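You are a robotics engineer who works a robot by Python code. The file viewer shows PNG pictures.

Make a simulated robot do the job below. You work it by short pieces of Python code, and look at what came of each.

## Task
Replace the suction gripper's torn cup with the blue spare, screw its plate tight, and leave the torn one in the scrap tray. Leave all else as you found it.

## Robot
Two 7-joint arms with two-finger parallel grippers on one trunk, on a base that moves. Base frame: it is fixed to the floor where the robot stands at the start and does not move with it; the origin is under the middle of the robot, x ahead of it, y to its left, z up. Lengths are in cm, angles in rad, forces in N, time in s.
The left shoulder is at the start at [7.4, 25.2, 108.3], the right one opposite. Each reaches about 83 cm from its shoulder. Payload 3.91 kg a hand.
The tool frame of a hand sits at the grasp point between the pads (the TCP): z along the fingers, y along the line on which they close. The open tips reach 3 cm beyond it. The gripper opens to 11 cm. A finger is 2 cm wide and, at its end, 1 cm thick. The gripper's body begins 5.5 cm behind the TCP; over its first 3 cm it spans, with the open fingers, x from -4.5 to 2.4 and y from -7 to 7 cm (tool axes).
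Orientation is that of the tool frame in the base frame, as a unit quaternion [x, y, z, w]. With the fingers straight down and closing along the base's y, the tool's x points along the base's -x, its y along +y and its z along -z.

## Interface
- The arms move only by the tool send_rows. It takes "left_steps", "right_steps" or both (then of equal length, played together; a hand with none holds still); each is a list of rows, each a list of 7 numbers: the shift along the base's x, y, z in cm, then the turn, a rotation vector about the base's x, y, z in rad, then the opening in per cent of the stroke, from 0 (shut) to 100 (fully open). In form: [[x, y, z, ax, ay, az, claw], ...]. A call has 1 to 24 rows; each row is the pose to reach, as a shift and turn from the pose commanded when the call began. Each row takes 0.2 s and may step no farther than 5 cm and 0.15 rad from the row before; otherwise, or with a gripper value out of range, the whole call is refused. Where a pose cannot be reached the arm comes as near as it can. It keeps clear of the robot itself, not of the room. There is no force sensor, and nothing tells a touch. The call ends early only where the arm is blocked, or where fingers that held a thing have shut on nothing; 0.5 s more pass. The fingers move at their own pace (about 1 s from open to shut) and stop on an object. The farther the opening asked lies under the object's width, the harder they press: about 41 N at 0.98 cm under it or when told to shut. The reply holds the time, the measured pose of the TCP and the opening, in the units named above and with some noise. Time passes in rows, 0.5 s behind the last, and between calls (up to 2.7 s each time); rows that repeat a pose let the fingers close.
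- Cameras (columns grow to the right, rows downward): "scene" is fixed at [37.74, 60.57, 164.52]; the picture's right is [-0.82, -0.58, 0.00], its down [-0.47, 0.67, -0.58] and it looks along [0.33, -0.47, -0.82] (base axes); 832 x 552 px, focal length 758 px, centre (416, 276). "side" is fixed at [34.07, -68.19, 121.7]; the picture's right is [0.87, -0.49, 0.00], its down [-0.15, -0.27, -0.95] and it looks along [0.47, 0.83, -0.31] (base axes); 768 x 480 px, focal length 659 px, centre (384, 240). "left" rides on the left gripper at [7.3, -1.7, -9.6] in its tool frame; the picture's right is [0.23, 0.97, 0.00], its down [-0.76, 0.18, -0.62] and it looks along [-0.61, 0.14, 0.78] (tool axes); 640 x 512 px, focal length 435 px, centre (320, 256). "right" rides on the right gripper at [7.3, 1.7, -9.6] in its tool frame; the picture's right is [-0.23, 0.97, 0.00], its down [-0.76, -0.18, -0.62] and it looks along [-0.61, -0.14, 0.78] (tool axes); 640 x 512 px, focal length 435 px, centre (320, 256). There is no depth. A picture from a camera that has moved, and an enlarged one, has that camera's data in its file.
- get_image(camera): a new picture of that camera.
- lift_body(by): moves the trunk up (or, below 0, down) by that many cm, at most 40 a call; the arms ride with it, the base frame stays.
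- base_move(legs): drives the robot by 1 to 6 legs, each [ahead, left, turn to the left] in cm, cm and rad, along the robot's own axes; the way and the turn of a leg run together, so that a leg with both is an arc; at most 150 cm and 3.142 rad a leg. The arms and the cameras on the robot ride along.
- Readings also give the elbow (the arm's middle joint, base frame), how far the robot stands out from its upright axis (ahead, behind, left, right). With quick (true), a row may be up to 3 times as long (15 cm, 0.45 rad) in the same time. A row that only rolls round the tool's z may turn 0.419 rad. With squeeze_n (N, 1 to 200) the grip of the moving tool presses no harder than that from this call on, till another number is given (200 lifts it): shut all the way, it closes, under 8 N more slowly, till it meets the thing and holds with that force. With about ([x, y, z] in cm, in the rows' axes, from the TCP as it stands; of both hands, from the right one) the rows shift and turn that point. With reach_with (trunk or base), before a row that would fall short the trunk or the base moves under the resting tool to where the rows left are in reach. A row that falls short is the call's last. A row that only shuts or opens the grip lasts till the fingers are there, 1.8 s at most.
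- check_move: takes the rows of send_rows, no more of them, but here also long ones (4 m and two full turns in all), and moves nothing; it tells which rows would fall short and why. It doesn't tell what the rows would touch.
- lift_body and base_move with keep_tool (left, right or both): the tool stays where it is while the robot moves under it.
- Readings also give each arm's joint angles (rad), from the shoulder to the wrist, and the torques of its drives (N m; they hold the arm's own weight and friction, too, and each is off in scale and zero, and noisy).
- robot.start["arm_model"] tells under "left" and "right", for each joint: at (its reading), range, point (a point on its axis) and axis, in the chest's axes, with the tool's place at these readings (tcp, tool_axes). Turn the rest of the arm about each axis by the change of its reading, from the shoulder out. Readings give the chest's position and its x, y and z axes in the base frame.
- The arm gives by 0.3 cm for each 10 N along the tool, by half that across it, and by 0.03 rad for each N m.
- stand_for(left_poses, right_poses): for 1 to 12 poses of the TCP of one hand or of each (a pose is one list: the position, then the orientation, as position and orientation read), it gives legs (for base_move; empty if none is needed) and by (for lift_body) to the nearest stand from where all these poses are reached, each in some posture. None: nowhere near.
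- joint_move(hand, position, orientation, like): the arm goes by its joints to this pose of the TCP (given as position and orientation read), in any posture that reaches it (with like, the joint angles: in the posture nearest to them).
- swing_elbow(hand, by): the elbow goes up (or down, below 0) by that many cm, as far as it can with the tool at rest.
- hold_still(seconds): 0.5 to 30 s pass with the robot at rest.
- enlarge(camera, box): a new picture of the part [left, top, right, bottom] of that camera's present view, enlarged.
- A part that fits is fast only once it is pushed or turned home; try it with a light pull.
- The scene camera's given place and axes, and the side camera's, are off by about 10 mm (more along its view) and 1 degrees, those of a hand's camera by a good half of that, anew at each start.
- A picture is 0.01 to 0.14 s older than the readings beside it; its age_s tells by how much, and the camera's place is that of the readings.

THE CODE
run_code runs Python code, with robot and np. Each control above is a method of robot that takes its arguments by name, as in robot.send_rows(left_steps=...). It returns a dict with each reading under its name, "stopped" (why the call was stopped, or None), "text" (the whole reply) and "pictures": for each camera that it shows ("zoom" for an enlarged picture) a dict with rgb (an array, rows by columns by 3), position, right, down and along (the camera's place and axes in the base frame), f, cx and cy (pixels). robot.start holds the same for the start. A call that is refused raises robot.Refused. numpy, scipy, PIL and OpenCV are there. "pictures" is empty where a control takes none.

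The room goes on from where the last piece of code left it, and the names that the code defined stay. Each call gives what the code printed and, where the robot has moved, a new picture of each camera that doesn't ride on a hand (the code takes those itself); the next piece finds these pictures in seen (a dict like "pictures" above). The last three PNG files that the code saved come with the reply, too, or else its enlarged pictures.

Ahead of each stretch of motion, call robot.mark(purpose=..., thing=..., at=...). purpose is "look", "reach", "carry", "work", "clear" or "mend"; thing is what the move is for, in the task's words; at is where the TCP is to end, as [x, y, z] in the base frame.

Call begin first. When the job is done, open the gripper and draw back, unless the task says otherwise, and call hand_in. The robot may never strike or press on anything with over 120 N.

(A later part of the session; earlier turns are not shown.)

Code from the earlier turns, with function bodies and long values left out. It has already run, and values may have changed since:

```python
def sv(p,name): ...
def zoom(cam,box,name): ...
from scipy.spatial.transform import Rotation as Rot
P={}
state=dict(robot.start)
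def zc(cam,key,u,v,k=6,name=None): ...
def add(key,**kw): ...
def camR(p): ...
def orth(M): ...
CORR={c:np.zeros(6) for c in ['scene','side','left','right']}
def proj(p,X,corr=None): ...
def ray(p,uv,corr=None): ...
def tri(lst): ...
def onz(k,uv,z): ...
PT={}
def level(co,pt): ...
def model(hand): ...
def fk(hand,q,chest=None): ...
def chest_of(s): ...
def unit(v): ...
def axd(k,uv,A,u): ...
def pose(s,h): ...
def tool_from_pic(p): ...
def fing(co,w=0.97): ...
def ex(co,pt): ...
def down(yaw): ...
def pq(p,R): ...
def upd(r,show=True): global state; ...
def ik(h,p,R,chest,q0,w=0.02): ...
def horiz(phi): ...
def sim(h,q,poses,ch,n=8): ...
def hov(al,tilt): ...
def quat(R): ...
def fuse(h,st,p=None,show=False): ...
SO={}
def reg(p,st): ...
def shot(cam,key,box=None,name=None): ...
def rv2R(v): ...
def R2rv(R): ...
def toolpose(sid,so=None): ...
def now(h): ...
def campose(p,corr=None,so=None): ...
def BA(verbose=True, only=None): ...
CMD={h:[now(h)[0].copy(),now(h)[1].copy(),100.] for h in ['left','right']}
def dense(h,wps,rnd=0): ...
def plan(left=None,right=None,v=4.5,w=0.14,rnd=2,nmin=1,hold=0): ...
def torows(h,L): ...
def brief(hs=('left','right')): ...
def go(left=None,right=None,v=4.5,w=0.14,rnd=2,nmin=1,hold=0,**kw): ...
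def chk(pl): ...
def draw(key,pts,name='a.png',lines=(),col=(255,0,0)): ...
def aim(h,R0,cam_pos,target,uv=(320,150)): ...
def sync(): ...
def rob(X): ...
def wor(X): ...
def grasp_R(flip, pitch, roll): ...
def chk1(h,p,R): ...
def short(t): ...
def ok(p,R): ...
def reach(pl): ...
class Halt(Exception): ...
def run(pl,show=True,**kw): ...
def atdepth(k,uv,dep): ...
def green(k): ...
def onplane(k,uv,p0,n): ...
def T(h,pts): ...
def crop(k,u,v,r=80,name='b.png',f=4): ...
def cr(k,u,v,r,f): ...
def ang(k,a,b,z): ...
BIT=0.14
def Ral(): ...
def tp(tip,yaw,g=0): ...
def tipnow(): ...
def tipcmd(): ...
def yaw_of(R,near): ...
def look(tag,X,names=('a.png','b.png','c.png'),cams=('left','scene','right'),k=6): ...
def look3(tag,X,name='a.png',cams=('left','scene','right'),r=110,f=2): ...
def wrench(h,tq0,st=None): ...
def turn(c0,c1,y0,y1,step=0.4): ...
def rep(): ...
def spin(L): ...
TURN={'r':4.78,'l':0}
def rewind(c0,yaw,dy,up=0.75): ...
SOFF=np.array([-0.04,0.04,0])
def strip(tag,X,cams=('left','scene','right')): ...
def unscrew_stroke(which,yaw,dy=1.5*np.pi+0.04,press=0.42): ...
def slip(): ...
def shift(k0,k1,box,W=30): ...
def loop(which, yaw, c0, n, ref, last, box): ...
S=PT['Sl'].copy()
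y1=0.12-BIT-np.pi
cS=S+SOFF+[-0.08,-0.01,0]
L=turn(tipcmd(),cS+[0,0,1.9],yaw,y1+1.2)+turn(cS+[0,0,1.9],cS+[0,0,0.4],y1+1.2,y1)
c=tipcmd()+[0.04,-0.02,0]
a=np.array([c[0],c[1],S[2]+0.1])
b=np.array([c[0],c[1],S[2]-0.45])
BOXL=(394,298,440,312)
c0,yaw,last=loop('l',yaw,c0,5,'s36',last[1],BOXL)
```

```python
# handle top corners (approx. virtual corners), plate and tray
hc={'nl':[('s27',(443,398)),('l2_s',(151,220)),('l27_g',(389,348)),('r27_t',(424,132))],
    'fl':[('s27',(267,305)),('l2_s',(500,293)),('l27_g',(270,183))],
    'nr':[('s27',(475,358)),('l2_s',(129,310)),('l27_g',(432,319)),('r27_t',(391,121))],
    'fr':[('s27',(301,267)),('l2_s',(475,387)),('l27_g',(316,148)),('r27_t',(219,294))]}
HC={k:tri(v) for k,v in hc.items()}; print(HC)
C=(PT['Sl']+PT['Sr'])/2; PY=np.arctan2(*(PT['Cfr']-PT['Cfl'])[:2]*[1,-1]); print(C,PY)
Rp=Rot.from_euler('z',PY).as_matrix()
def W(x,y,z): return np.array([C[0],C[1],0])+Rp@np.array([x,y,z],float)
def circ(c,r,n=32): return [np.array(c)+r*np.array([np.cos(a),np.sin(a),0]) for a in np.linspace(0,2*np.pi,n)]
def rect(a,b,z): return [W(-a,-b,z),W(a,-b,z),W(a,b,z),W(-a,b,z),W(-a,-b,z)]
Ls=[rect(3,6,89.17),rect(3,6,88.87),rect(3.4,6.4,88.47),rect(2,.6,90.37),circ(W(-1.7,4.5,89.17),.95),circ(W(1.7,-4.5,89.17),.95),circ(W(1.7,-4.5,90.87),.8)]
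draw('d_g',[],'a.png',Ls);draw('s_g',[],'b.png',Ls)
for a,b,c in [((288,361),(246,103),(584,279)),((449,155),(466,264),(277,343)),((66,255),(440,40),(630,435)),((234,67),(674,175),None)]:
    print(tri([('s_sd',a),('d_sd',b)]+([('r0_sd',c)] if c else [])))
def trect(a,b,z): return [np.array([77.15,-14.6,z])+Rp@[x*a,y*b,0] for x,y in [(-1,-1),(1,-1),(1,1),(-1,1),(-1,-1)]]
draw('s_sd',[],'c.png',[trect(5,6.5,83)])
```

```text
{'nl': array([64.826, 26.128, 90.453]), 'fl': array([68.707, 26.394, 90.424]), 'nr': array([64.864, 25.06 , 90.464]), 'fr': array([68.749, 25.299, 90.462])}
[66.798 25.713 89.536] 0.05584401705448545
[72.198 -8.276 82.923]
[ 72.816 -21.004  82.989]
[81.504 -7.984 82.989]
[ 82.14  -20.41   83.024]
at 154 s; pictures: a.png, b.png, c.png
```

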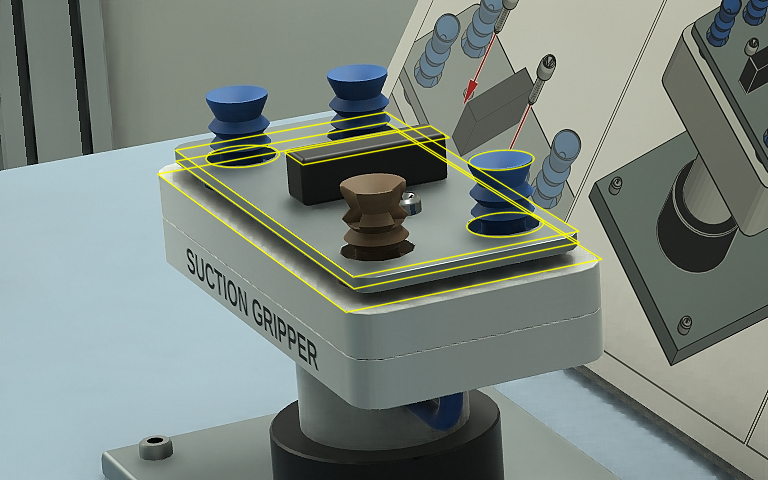

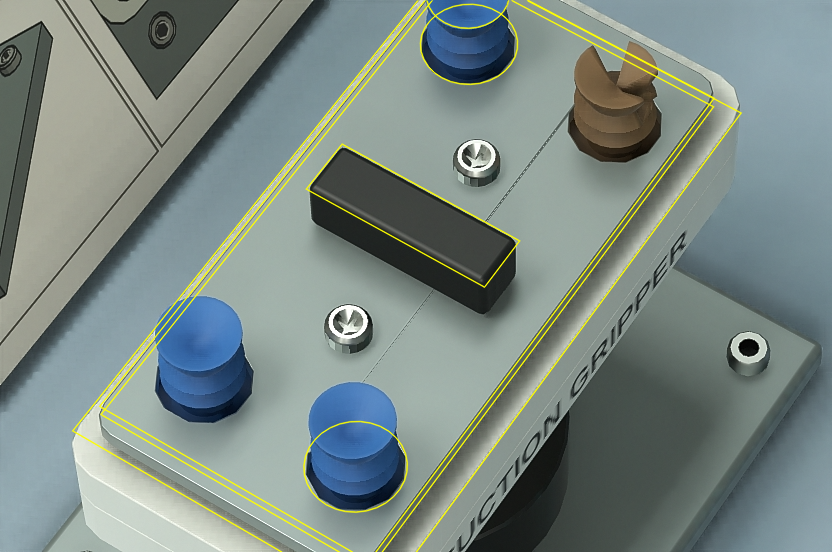

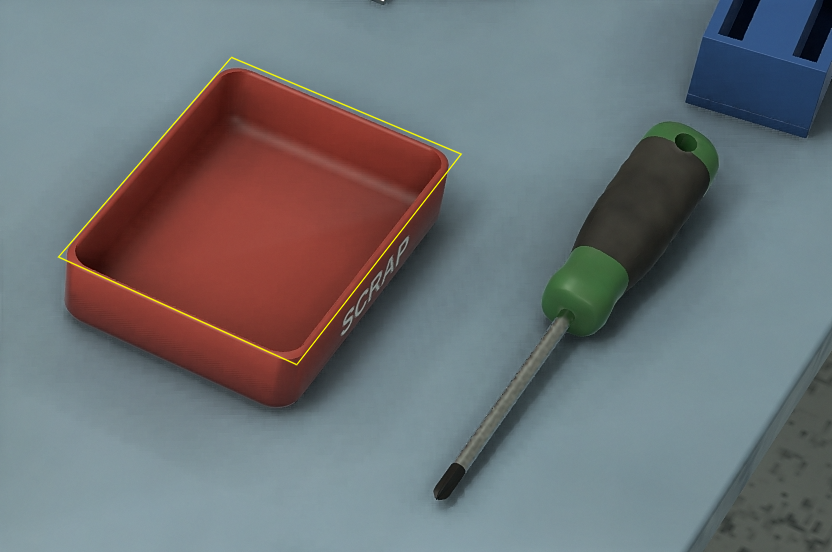

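```python
def merge(a,b,delay=0):
    (ha,La_),=a.items(); (hb_,Lb),=b.items(); Lb=[tuple(CMD[hb_])]*delay+Lb; n=max(len(La_),len(Lb))
    return {ha:La_+[La_[-1]]*(n-len(La_)),hb_:Lb+[Lb[-1]]*(n-len(Lb))}
YG=PY-np.pi/2; LPARK=np.array([65,49,93.5])
pl_=merge(plan(left=[tp(c0+[0,0,3.5],yaw),tp(LPARK,yaw)],v=3,rnd=1.2),plan(right=[(W(0,0,95.5),down(YG),52)]),2); chk(pl_)
robot.mark(purpose='reach',thing='plate',at=[float(x) for x in W(0,0,92.35)])
run(pl_); shot('right','r38',None,'a.png'); zc('side','d38',263,235,5,'b.png');zc('scene','s38',385,300,5,'c.png');
```

```text
22 every row is in reach
left t=158.6 [ 64.86  49.03 110.56] err [-0.14  0.08 -0.04] [1.  1.  0.8] w 2.9 q [ 2.01  1.27 -1.36  2.11  1.76 -1.81  2.37] tq [13.25, -0.11, 8.81, -1.59, 0.05, 0.12, -0.07]
right t=158.6 [66.87 25.75 95.45] err [ 0.07  0.04 -0.05] [-3.3  0.9 -5. ] w 5.77 q [ 1.62 -0.12 -1.4   1.46 -1.9   1.74 -0.09] tq [15.48, -4.38, 5.75, 3.1, -0.15, 0.06, 0.15]
at 159 s; pictures: scene, side, a.png, b.png, c.png
```

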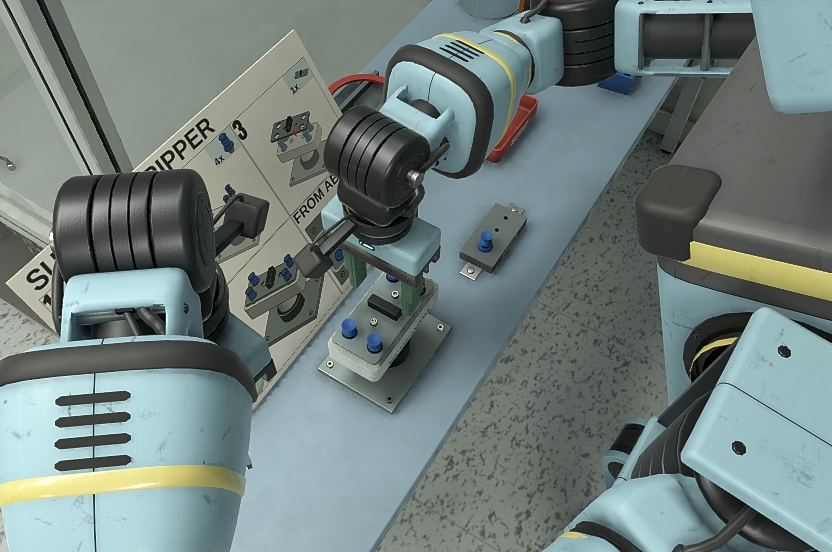

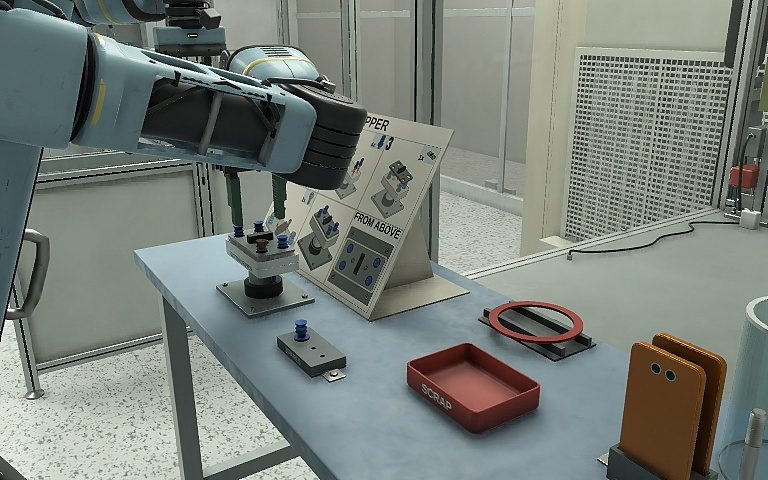

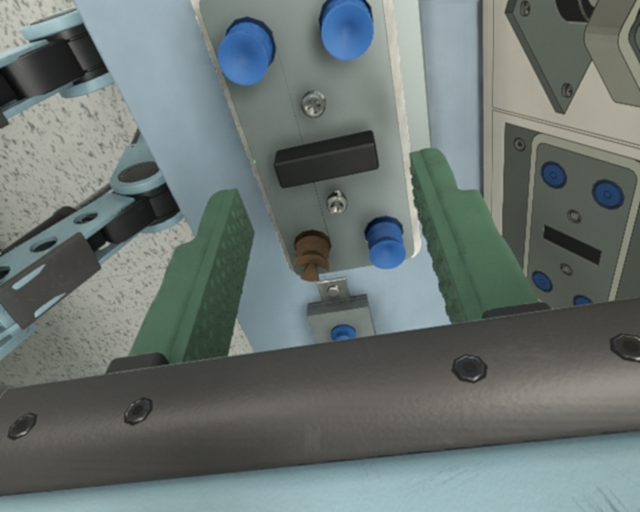

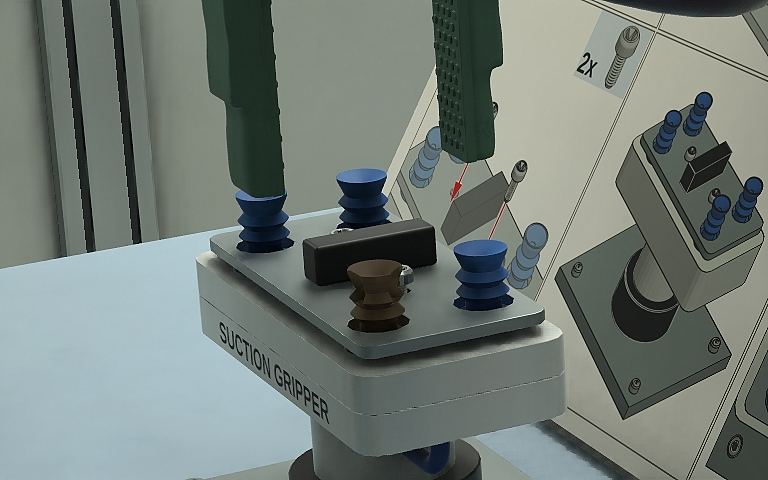

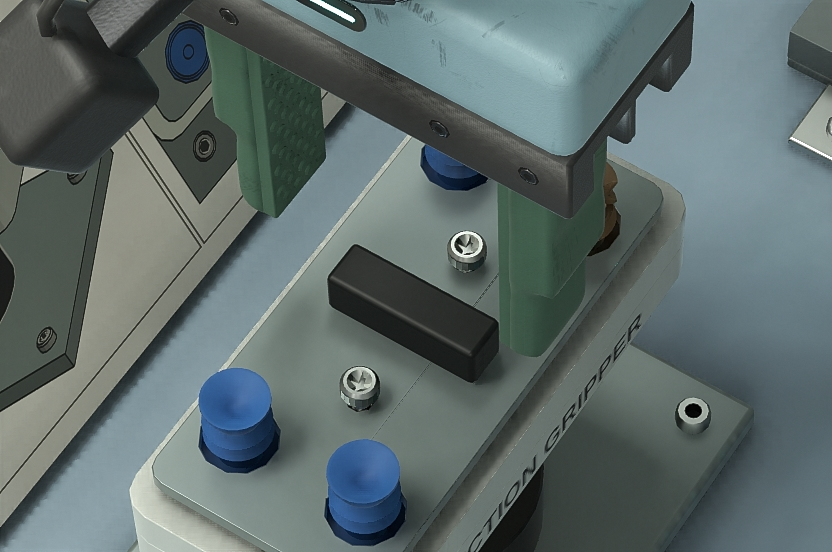

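```python
zc('right','r38_a',300,70,3,'a.png');zc('right','r38_b',345,215,3.5,'b.png')
draw('r38',[PT[n] for n in('Cnl','Cfl','Cfr')],'c.png',[rect(2,.6,90.42),rect(3,6.15,89.2)])
print(proj('r38_a',PT['Cnl']),proj('r38_a',PT['Cfl']),proj('r38_b',PT['Cfr']))
```

```text
[142.848 183.661] [458.031 102.479] [465.056 402.72 ]
at 159 s; pictures: a.png, b.png, c.png
```

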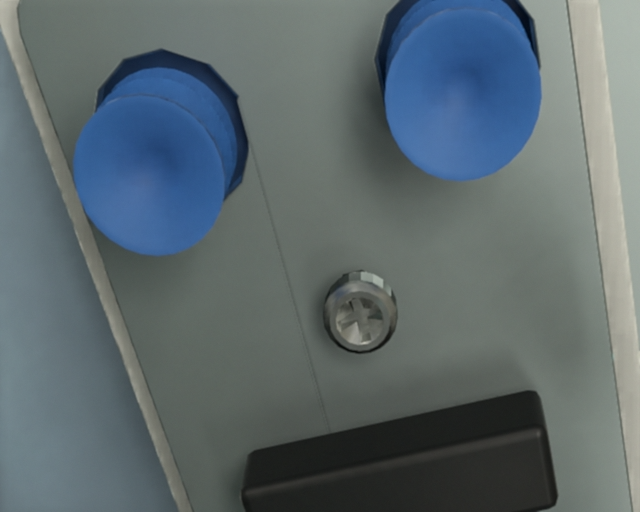

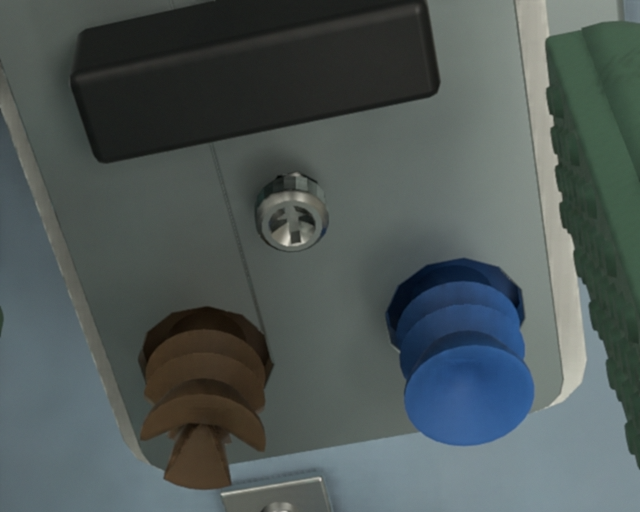

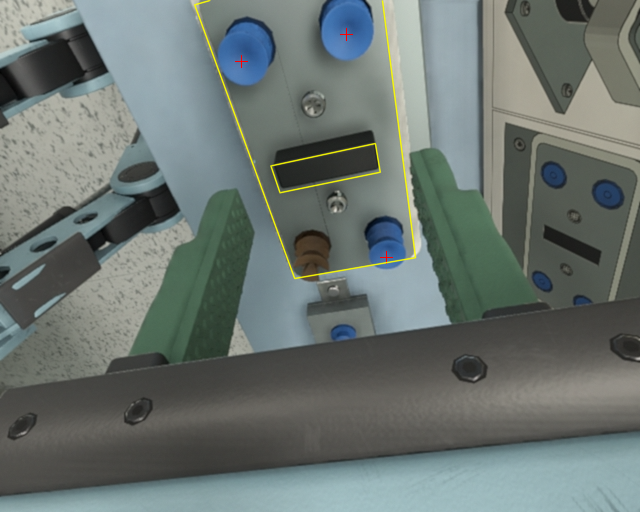

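```python
add('r38_a',Cnl=(149,175.5),Cfl=(463,96)); add('r38_b',Cfr=(469,395))
BA(False,['Sl','Sr']); print(CORR['right'],SO[P['r38']['sid']])
C=(PT['Sl']+PT['Sr'])/2
e=now('right')[0]-CMD['right'][0]; print(e)
go(right=[(W(0,0,92.42)-e*0.7,down(YG+0.004),46)],v=1.5)
go(right=[(None,None,0)],squeeze_n=20)
shot('right','r39',None,'a.png'); zc('side','d39',263,235,5,'b.png');zc('scene','s39',385,300,5,'c.png');
```

```text
Sl [66.704 27.91  89.482] [0.03 0.03 0.06]
Sr [66.927 23.539 89.489] [0.03 0.03 0.06]
rms 0.41 big []
[ 0.    -0.007 -0.007 -0.132  0.104 -0.468] [-0.     0.     0.    -0.04  -0.023  0.039]
[ 0.03   0.016 -0.013]
right t=159.6 [66.91 25.77 92.45] err [0.12 0.06 0.02] [-3.7  0.6  2.1] w 5.06 q [ 1.58 -0.12 -1.44  1.44 -1.93  1.69 -0.11] tq [15.19, -4.98, 5.63, 2.98, -0.16, 0.06, 0.21]
right t=160.6 [66.94 25.76 92.44] err [0.14 0.05 0.01] [-3.8  0.7  1.5] w 3.94 q [ 1.58 -0.12 -1.44  1.43 -1.93  1.69 -0.11] tq [15.19, -5.06, 5.64, 3.15, -0.09, 0.03, 0.21]
at 161 s; pictures: scene, side, a.png, b.png, c.png
```

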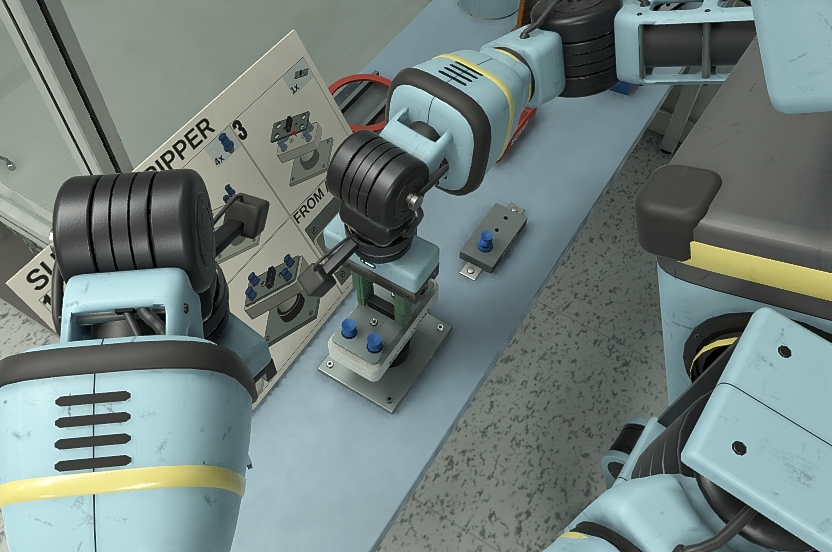

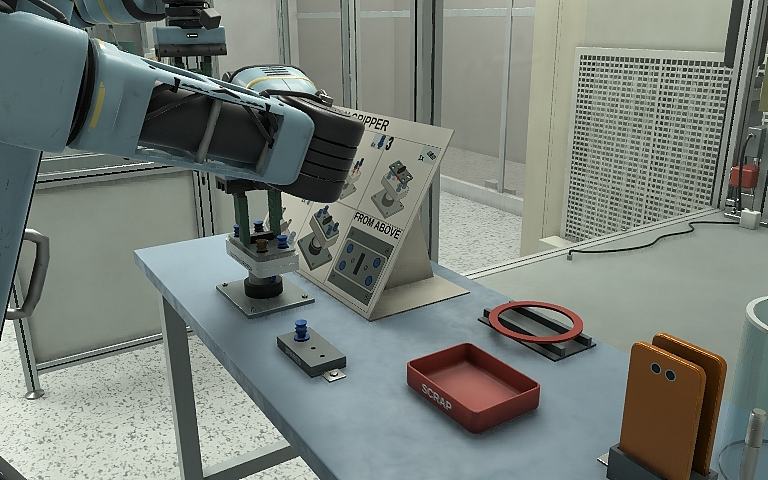

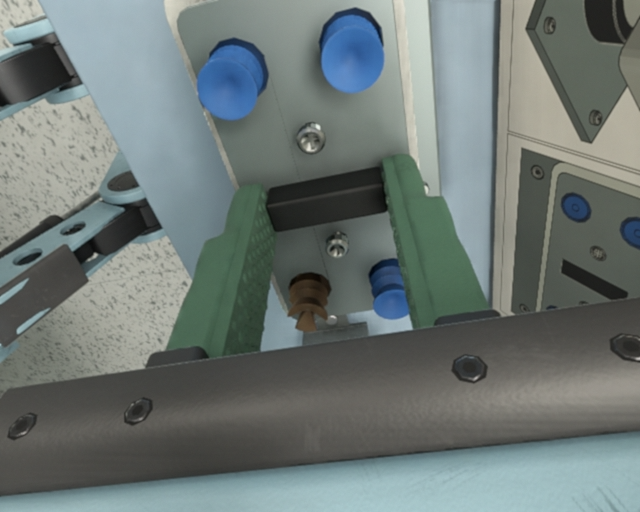

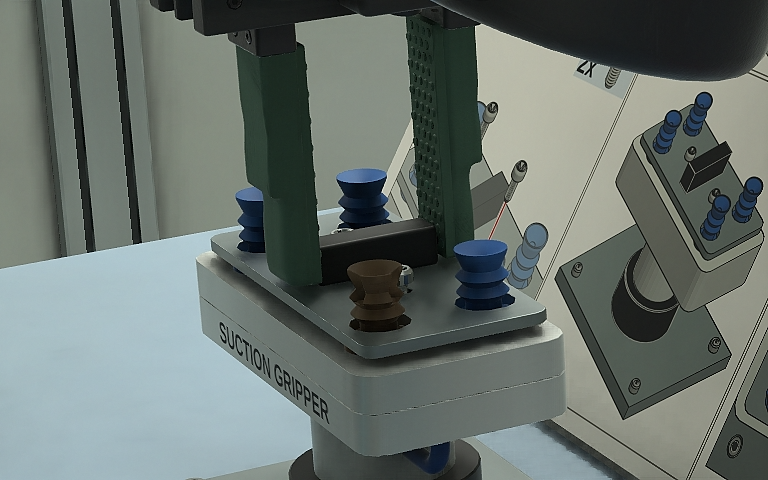

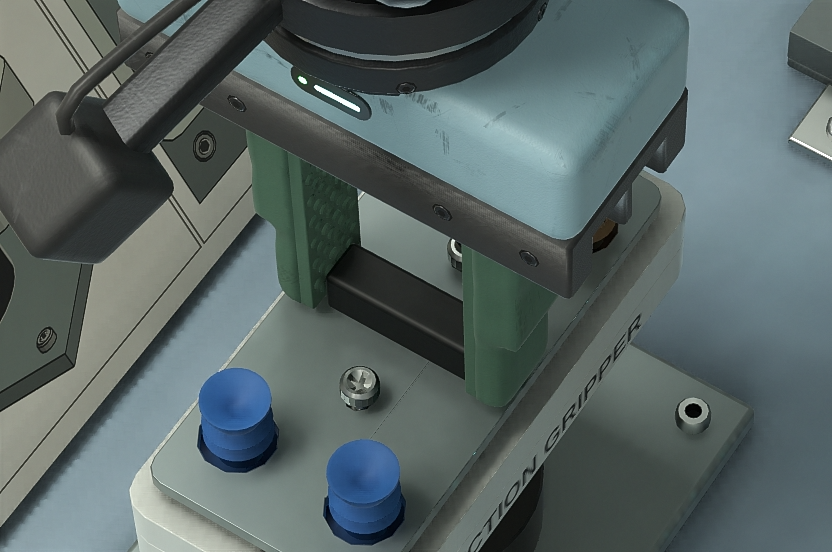

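```python
PG=CMD['right'][0].copy()+[-0.06,-0.02,0]; RG=CMD['right'][1].copy(); tqr=np.array(state['right_joint torques'])
robot.mark(purpose='carry',thing='plate',at=[77.35,-18.7,86.5])
go(right=[(PG+[0,0,0.15],),(PG+[0,0,1.0],)],v=0.4,rnd=0)
print(wrench('right',tqr))
shot('right','r40',None,'a.png'); zc('side','d40',263,235,6,'b.png');
```

```text
right t=161.9 [66.85 25.62 93.36] err [ 0.12 -0.07 -0.07] [-3.2  0.5  2.4] w 3.9 q [ 1.59 -0.12 -1.43  1.45 -1.92  1.7  -0.1 ] tq [15.92, -5.26, 5.99, 3.05, 0.0, 0.13, 0.21]
(1.5, 0.0)
at 162 s; pictures: scene, side, a.png, b.png
```

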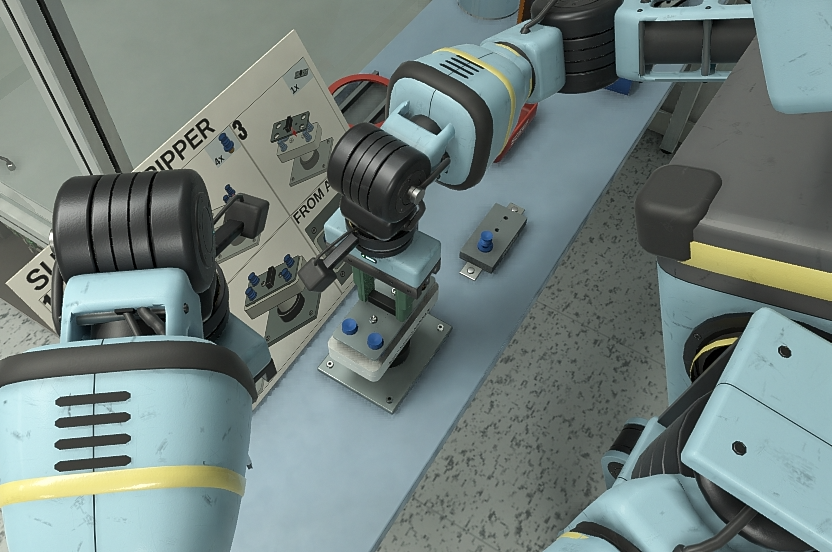

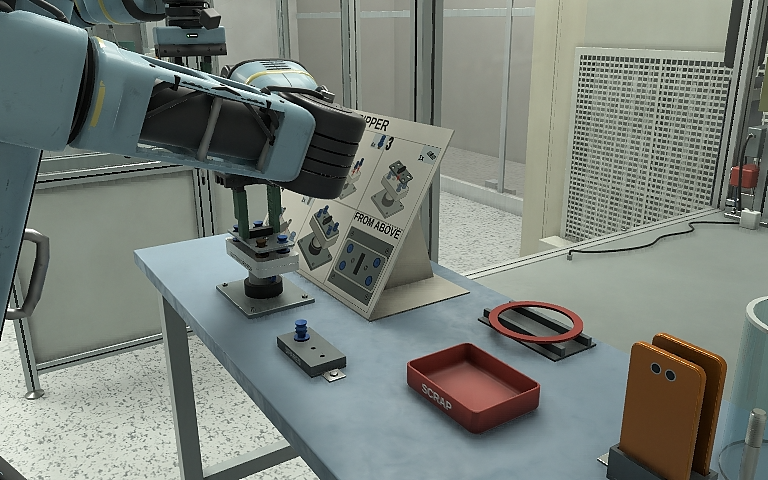

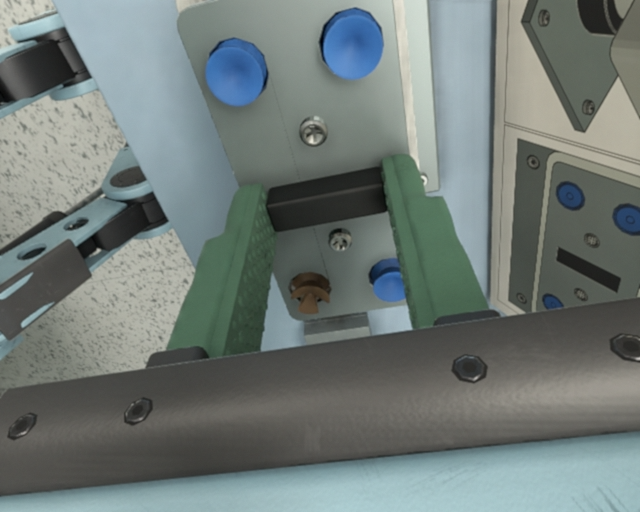

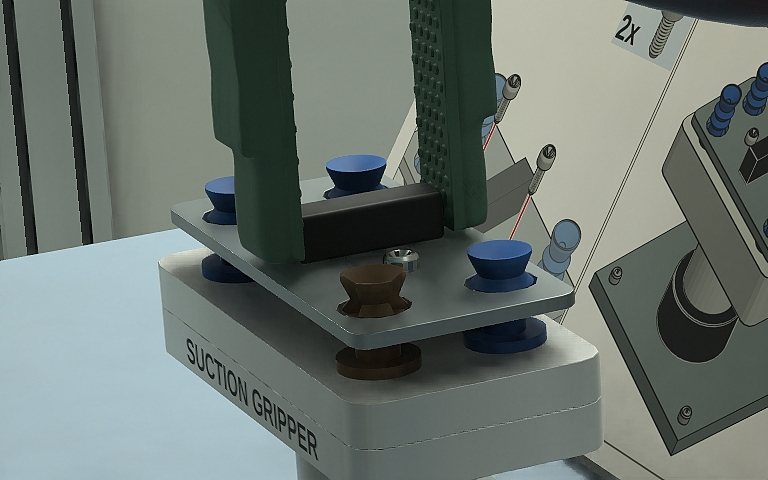

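```python
go(right=[(PG+[-0.02,0.02,2.2],),(PG+[0,0,4.6],)],v=0.8,rnd=0)
shot('right','r41',None,'a.png'); zc('side','d41',263,232,6,'b.png');zc('scene','s41',385,310,5,'c.png');
```

```text
right t=163.7 [66.88 25.65 97.1 ] err [ 0.15 -0.05  0.07] [-3.4  0.1  1.5] w 3.9 q [ 1.68 -0.11 -1.43  1.47 -1.82  1.72 -0.08] tq [15.81, -3.94, 5.84, 2.14, 0.01, 0.06, 0.22]
at 164 s; pictures: scene, side, a.png, b.png, c.png
```

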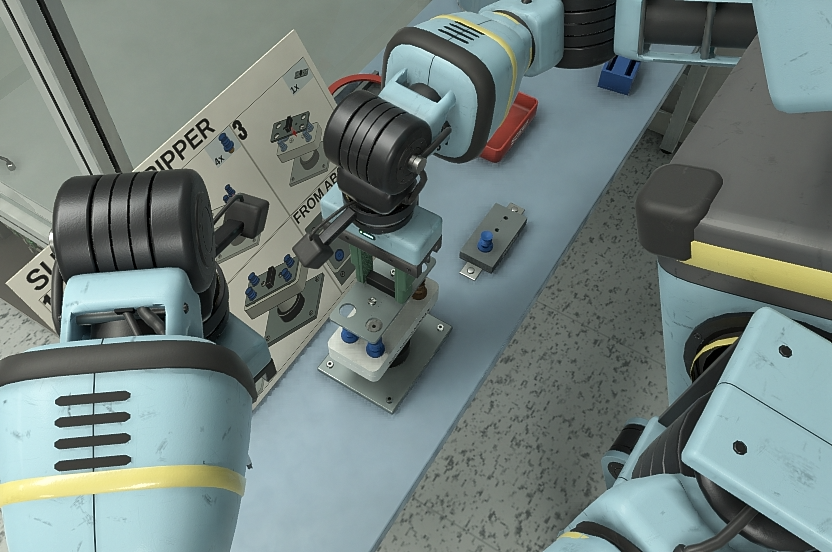

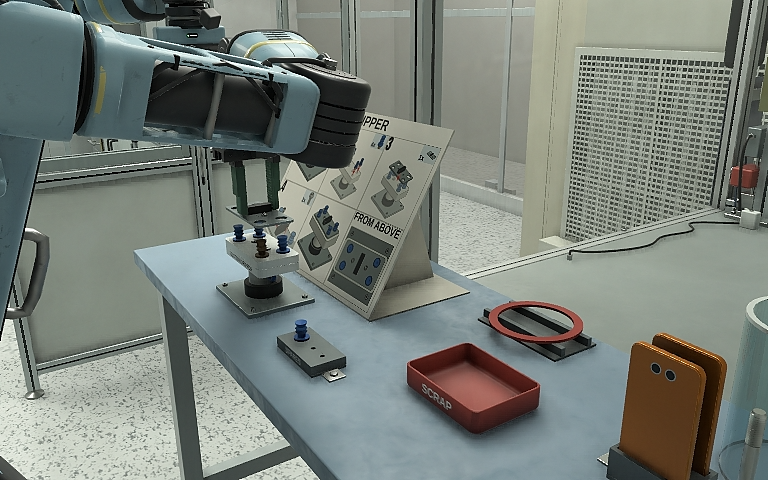

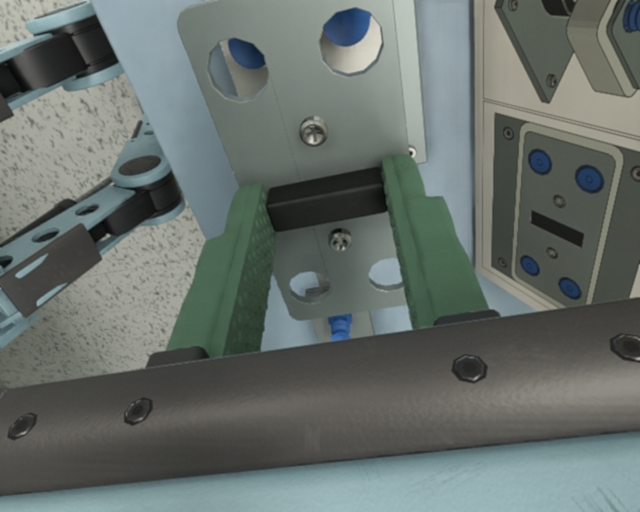

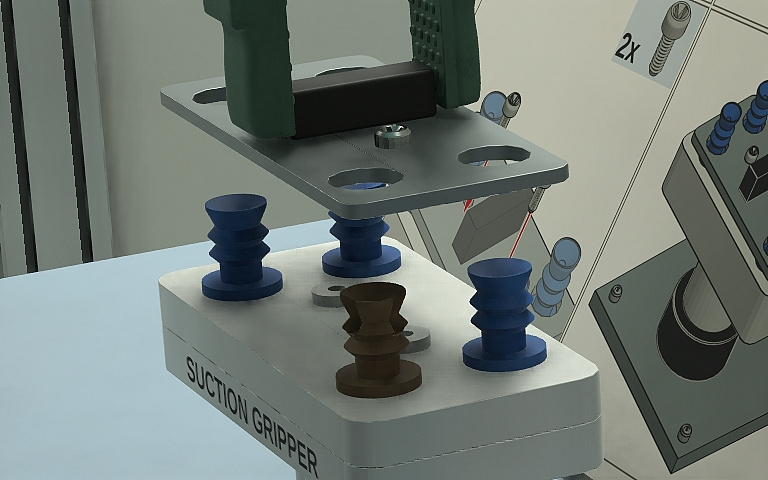

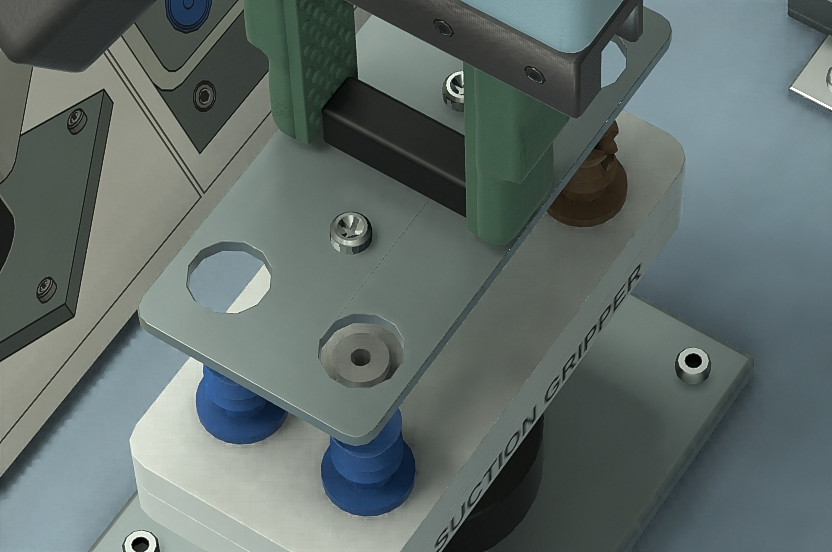

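```python
PTRAY=np.array([77.34,-18.7,86.55]); RT=down(PY)
pl_=plan(right=[(PTRAY+[0,0,4],RT),(PTRAY+[0,0,1.5],RT)],v=3.5,w=0.12); chk(pl_)
run(pl_)
draw(shot('right','r42',None) and 'r42',[],'a.png',[trect(5,6.5,82.95)]); zc('side','d42',480,375,4,'b.png');zc('scene','s42',495,110,5,'c.png');
```

```text
16 every row is in reach
right t=167.4 [ 77.45 -18.75  87.88] err [ 0.11 -0.05 -0.17] [-1.8  1.6 -3.7] w 3.9 q [ 1.6   0.94 -1.5   1.64 -1.78  1.4  -2.46] tq [14.72, 1.13, 6.13, 1.92, -0.16, 0.14, 0.25]
at 167 s; pictures: scene, side, a.png, b.png, c.png
```

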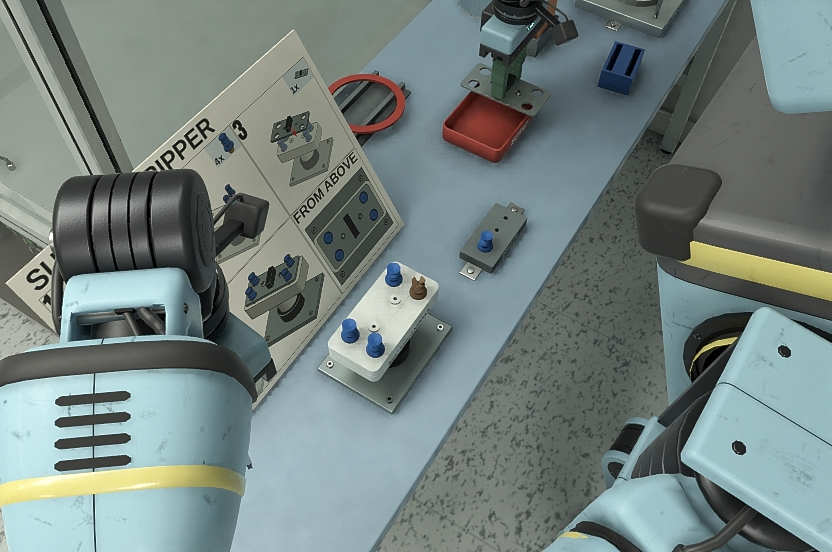

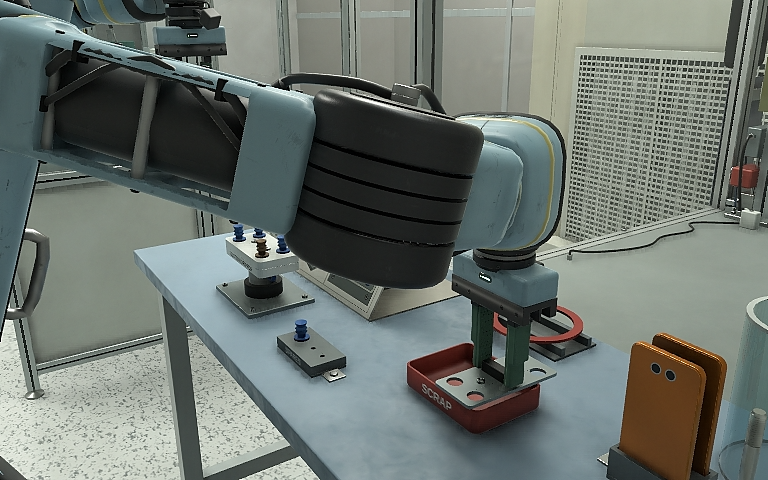

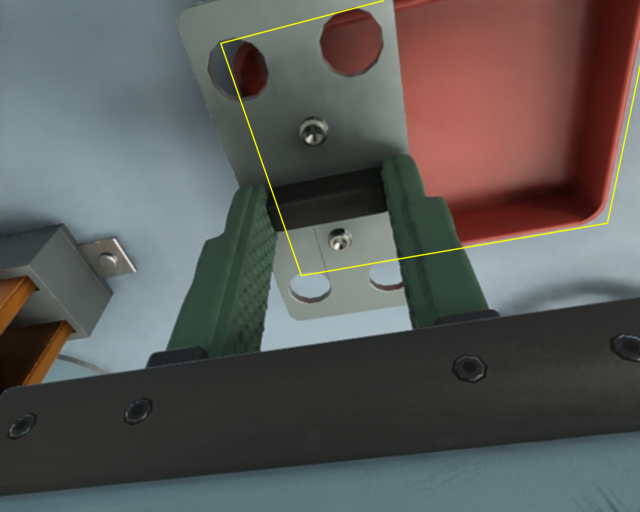

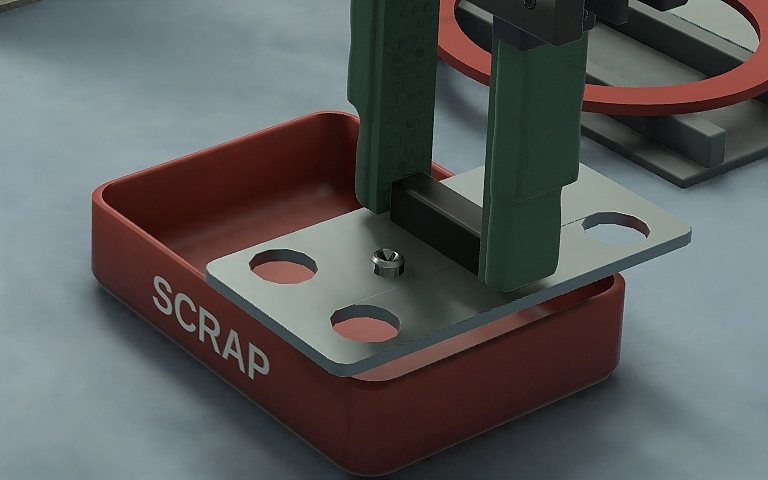

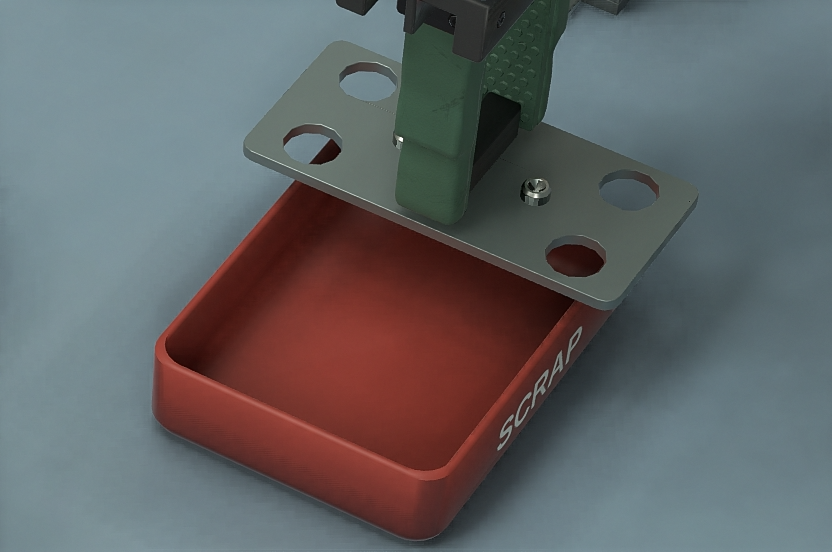

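```python
tqr=np.array(state['right_joint torques'])
print(tri([('s_sd',(449,155)),('d_sd',(466,264)),('r0_sd',(277,343))]))
go(right=[(PTRAY+[-0.1,0.1,0.1],RT)],v=0.7); print(wrench('right',tqr))
zc('side','d43',490,395,6,'a.png');zc('scene','s43',385,312,6,'b.png');shot('right','r43',None,'c.png');
```

```text
[ 72.834 -21.041  82.926]
right t=168.7 [ 77.36 -18.66  86.65] err [ 0.12 -0.06  0.  ] [-1.   0.3  3.6] w 3.9 q [ 1.57  0.93 -1.5   1.63 -1.79  1.37 -2.47] tq [15.01, 1.08, 5.75, 1.57, -0.16, 0.07, 0.13]
(-0.0, -0.12)
at 169 s; pictures: scene, side, a.png, b.png, c.png
```

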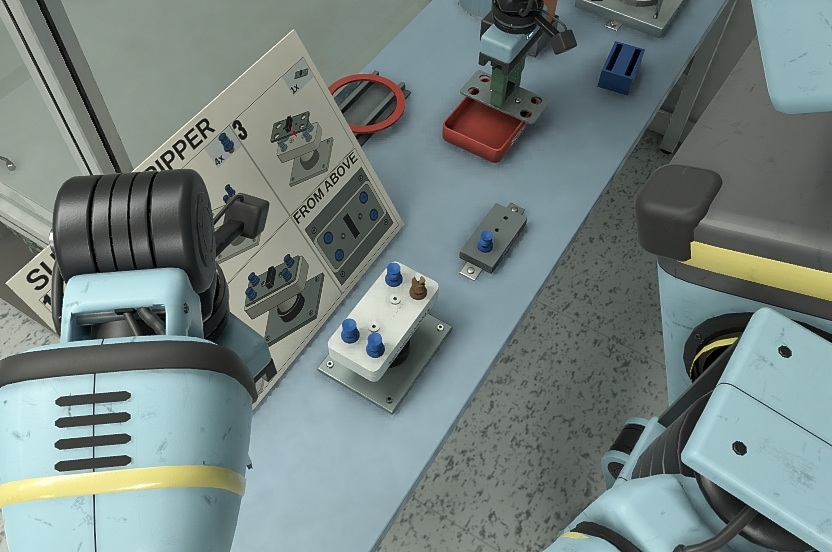

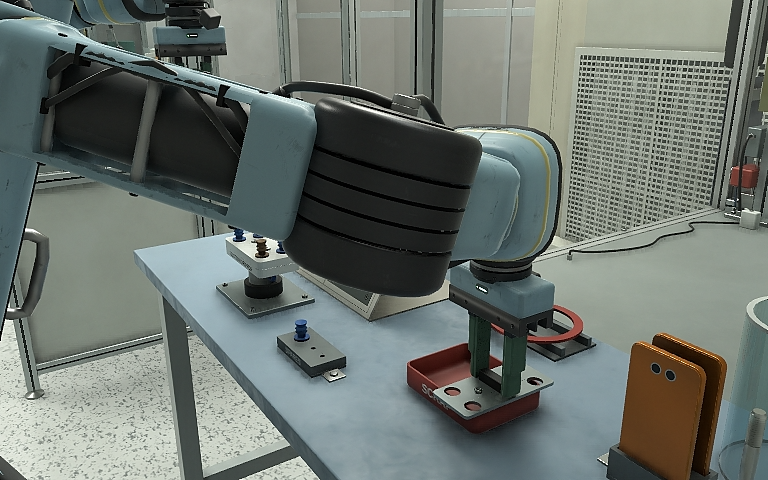

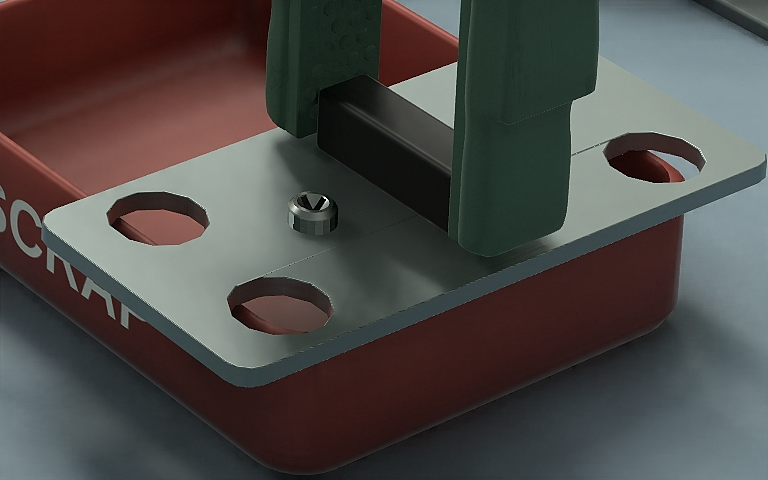

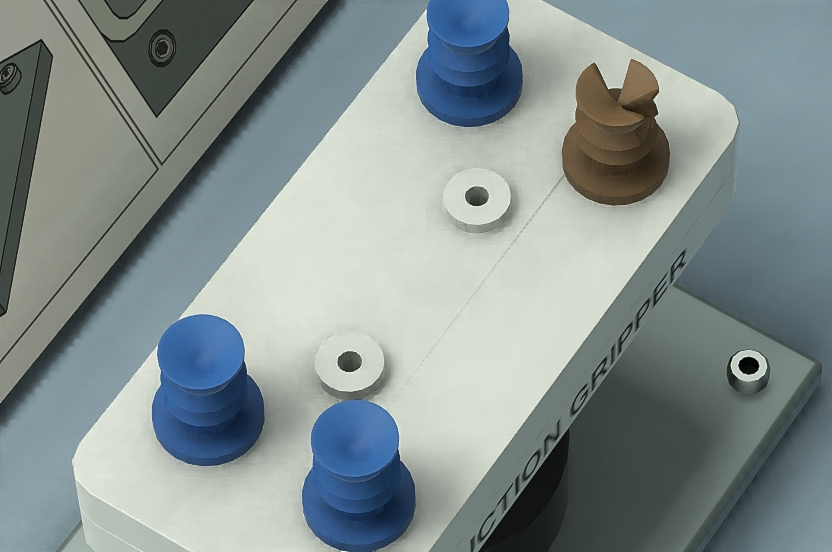

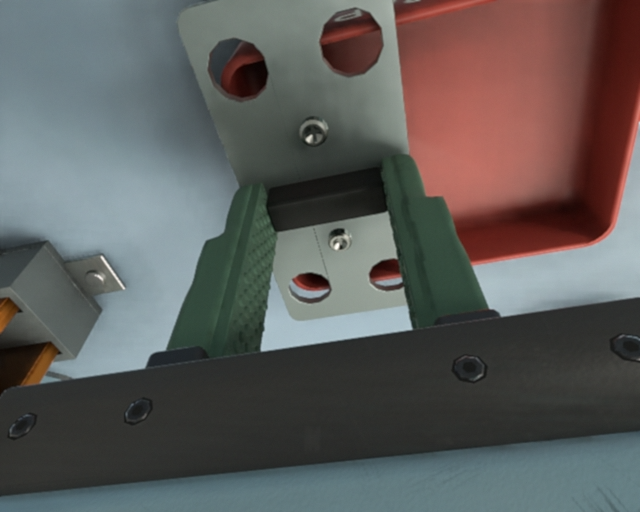

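```python
PTRAY=CMD['right'][0]+[0,0,-0.1]
robot.mark(purpose='clear',thing='plate',at=[float(x) for x in PTRAY+[0,0,5]])
run({'right':[(PTRAY,RT,0),(PTRAY,RT,48)]})
PTRAYm=now('right')[0].copy()
shot('right','r44',None,'a.png')
CT=W(-1.7,-4.48,0)
robot.mark(purpose='reach',thing='torn cup',at=[float(x) for x in CT+[0,0,92.1]])
go(right=[(PTRAY+[0,0,4],RT,48),(CT+[1,-6,97],RT,32),(CT+[0,0,95.3],RT,32)])
shot('right','r45',None,'b.png');zc('scene','s45',495,110,5,'c.png');
```

```text
right t=169.4 [ 77.34 -18.68  86.51] err [ 0.1  -0.08 -0.04] [-0.9 -0.1  1.5] w 5.34 q [ 1.57  0.93 -1.51  1.63 -1.79  1.37 -2.47] tq [14.65, 1.24, 5.91, 1.78, -0.06, 0.08, 0.21]
right t=172.5 [65.62 21.25 95.48] err [0.25 0.09 0.18] [-5.  -1.1 -1.5] w 3.42 q [ 1.72  0.03 -1.52  1.66 -1.77  1.63 -1.57] tq [14.95, -3.21, 6.07, 2.19, -0.14, 0.0, 0.22]
at 173 s; pictures: scene, side, a.png, b.png, c.png
```

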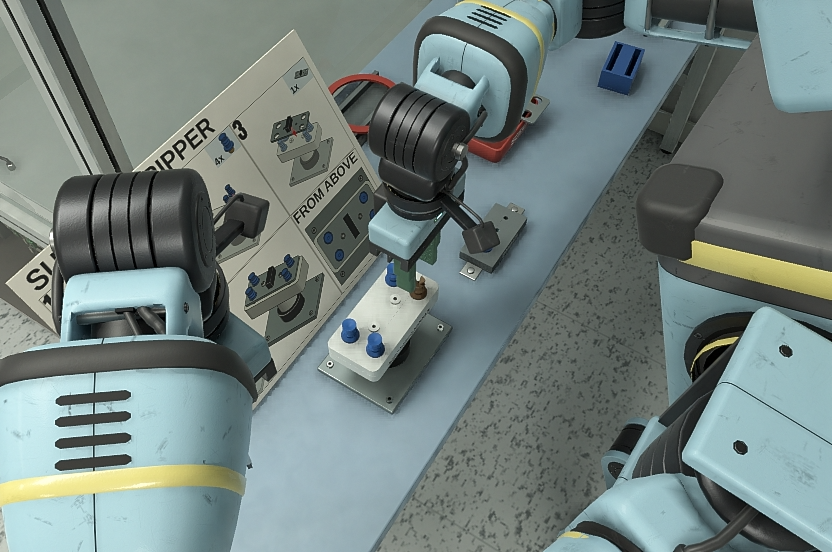

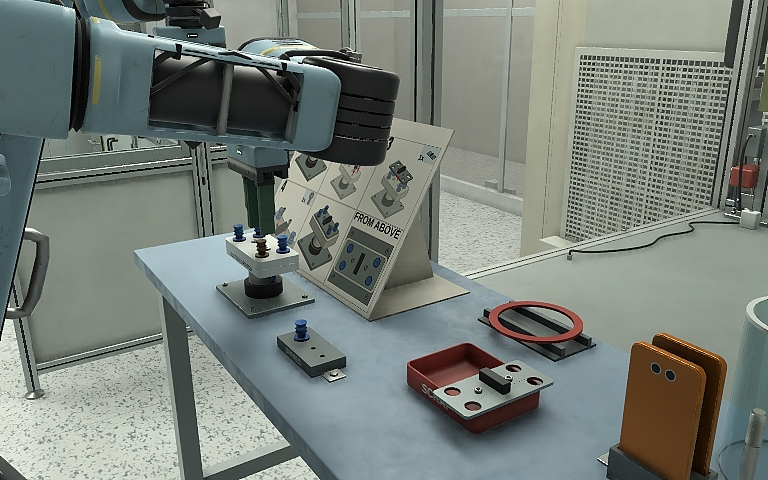

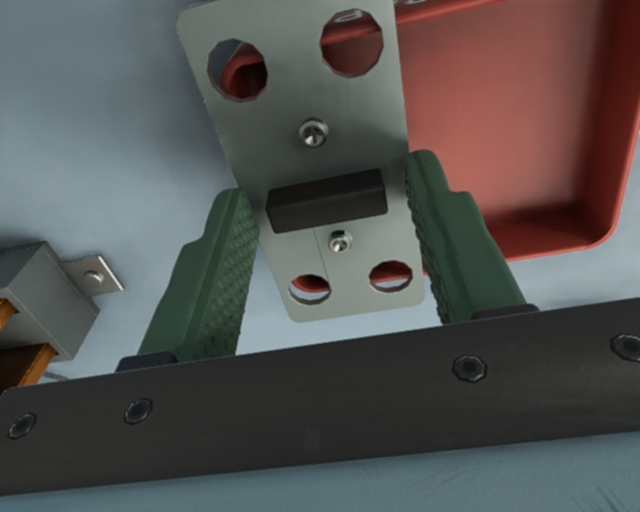

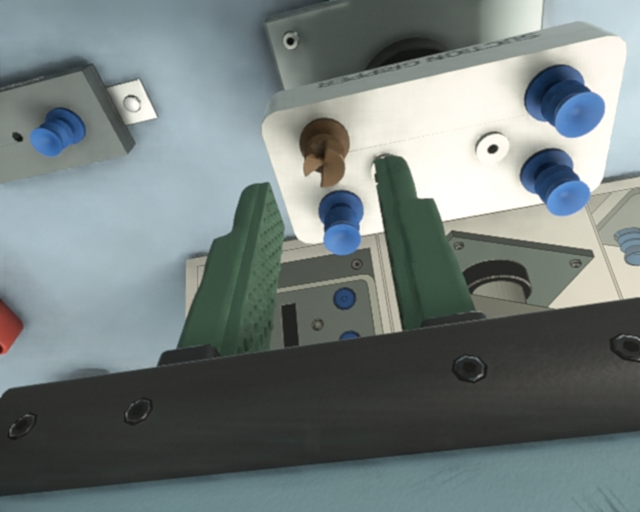

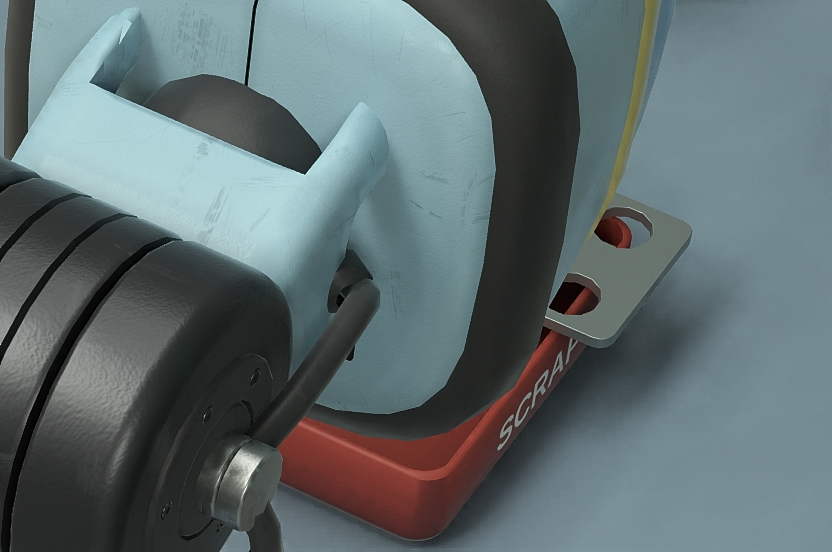

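```python
zc('right','r45_a',535,135,3,'a.png');zc('right','r45_b',325,145,2.1,'b.png');zc('right','r45_c',80,120,4,'c.png')
for k,ns in [('r45_a',['Cnl','Cfl']),('r45_b',['Cfr','Bnr']),('r45_c',['SP','H1','Knl','Kfl'])]:
    print([(n,proj(k,PT[n]).round(1).tolist()) for n in ns])
```

```text
[('Cnl', [465.9, 190.0]), ('Cfl', [429.6, 443.1])]
[('Cfr', [357.1, 451.1]), ('Bnr', [245.8, 33.2])]
[('SP', [176.8, 340.3]), ('H1', [64.9, 319.1]), ('Knl', [320.3, 52.9]), ('Kfl', [506.9, 390.7])]
at 173 s; pictures: a.png, b.png, c.png
```

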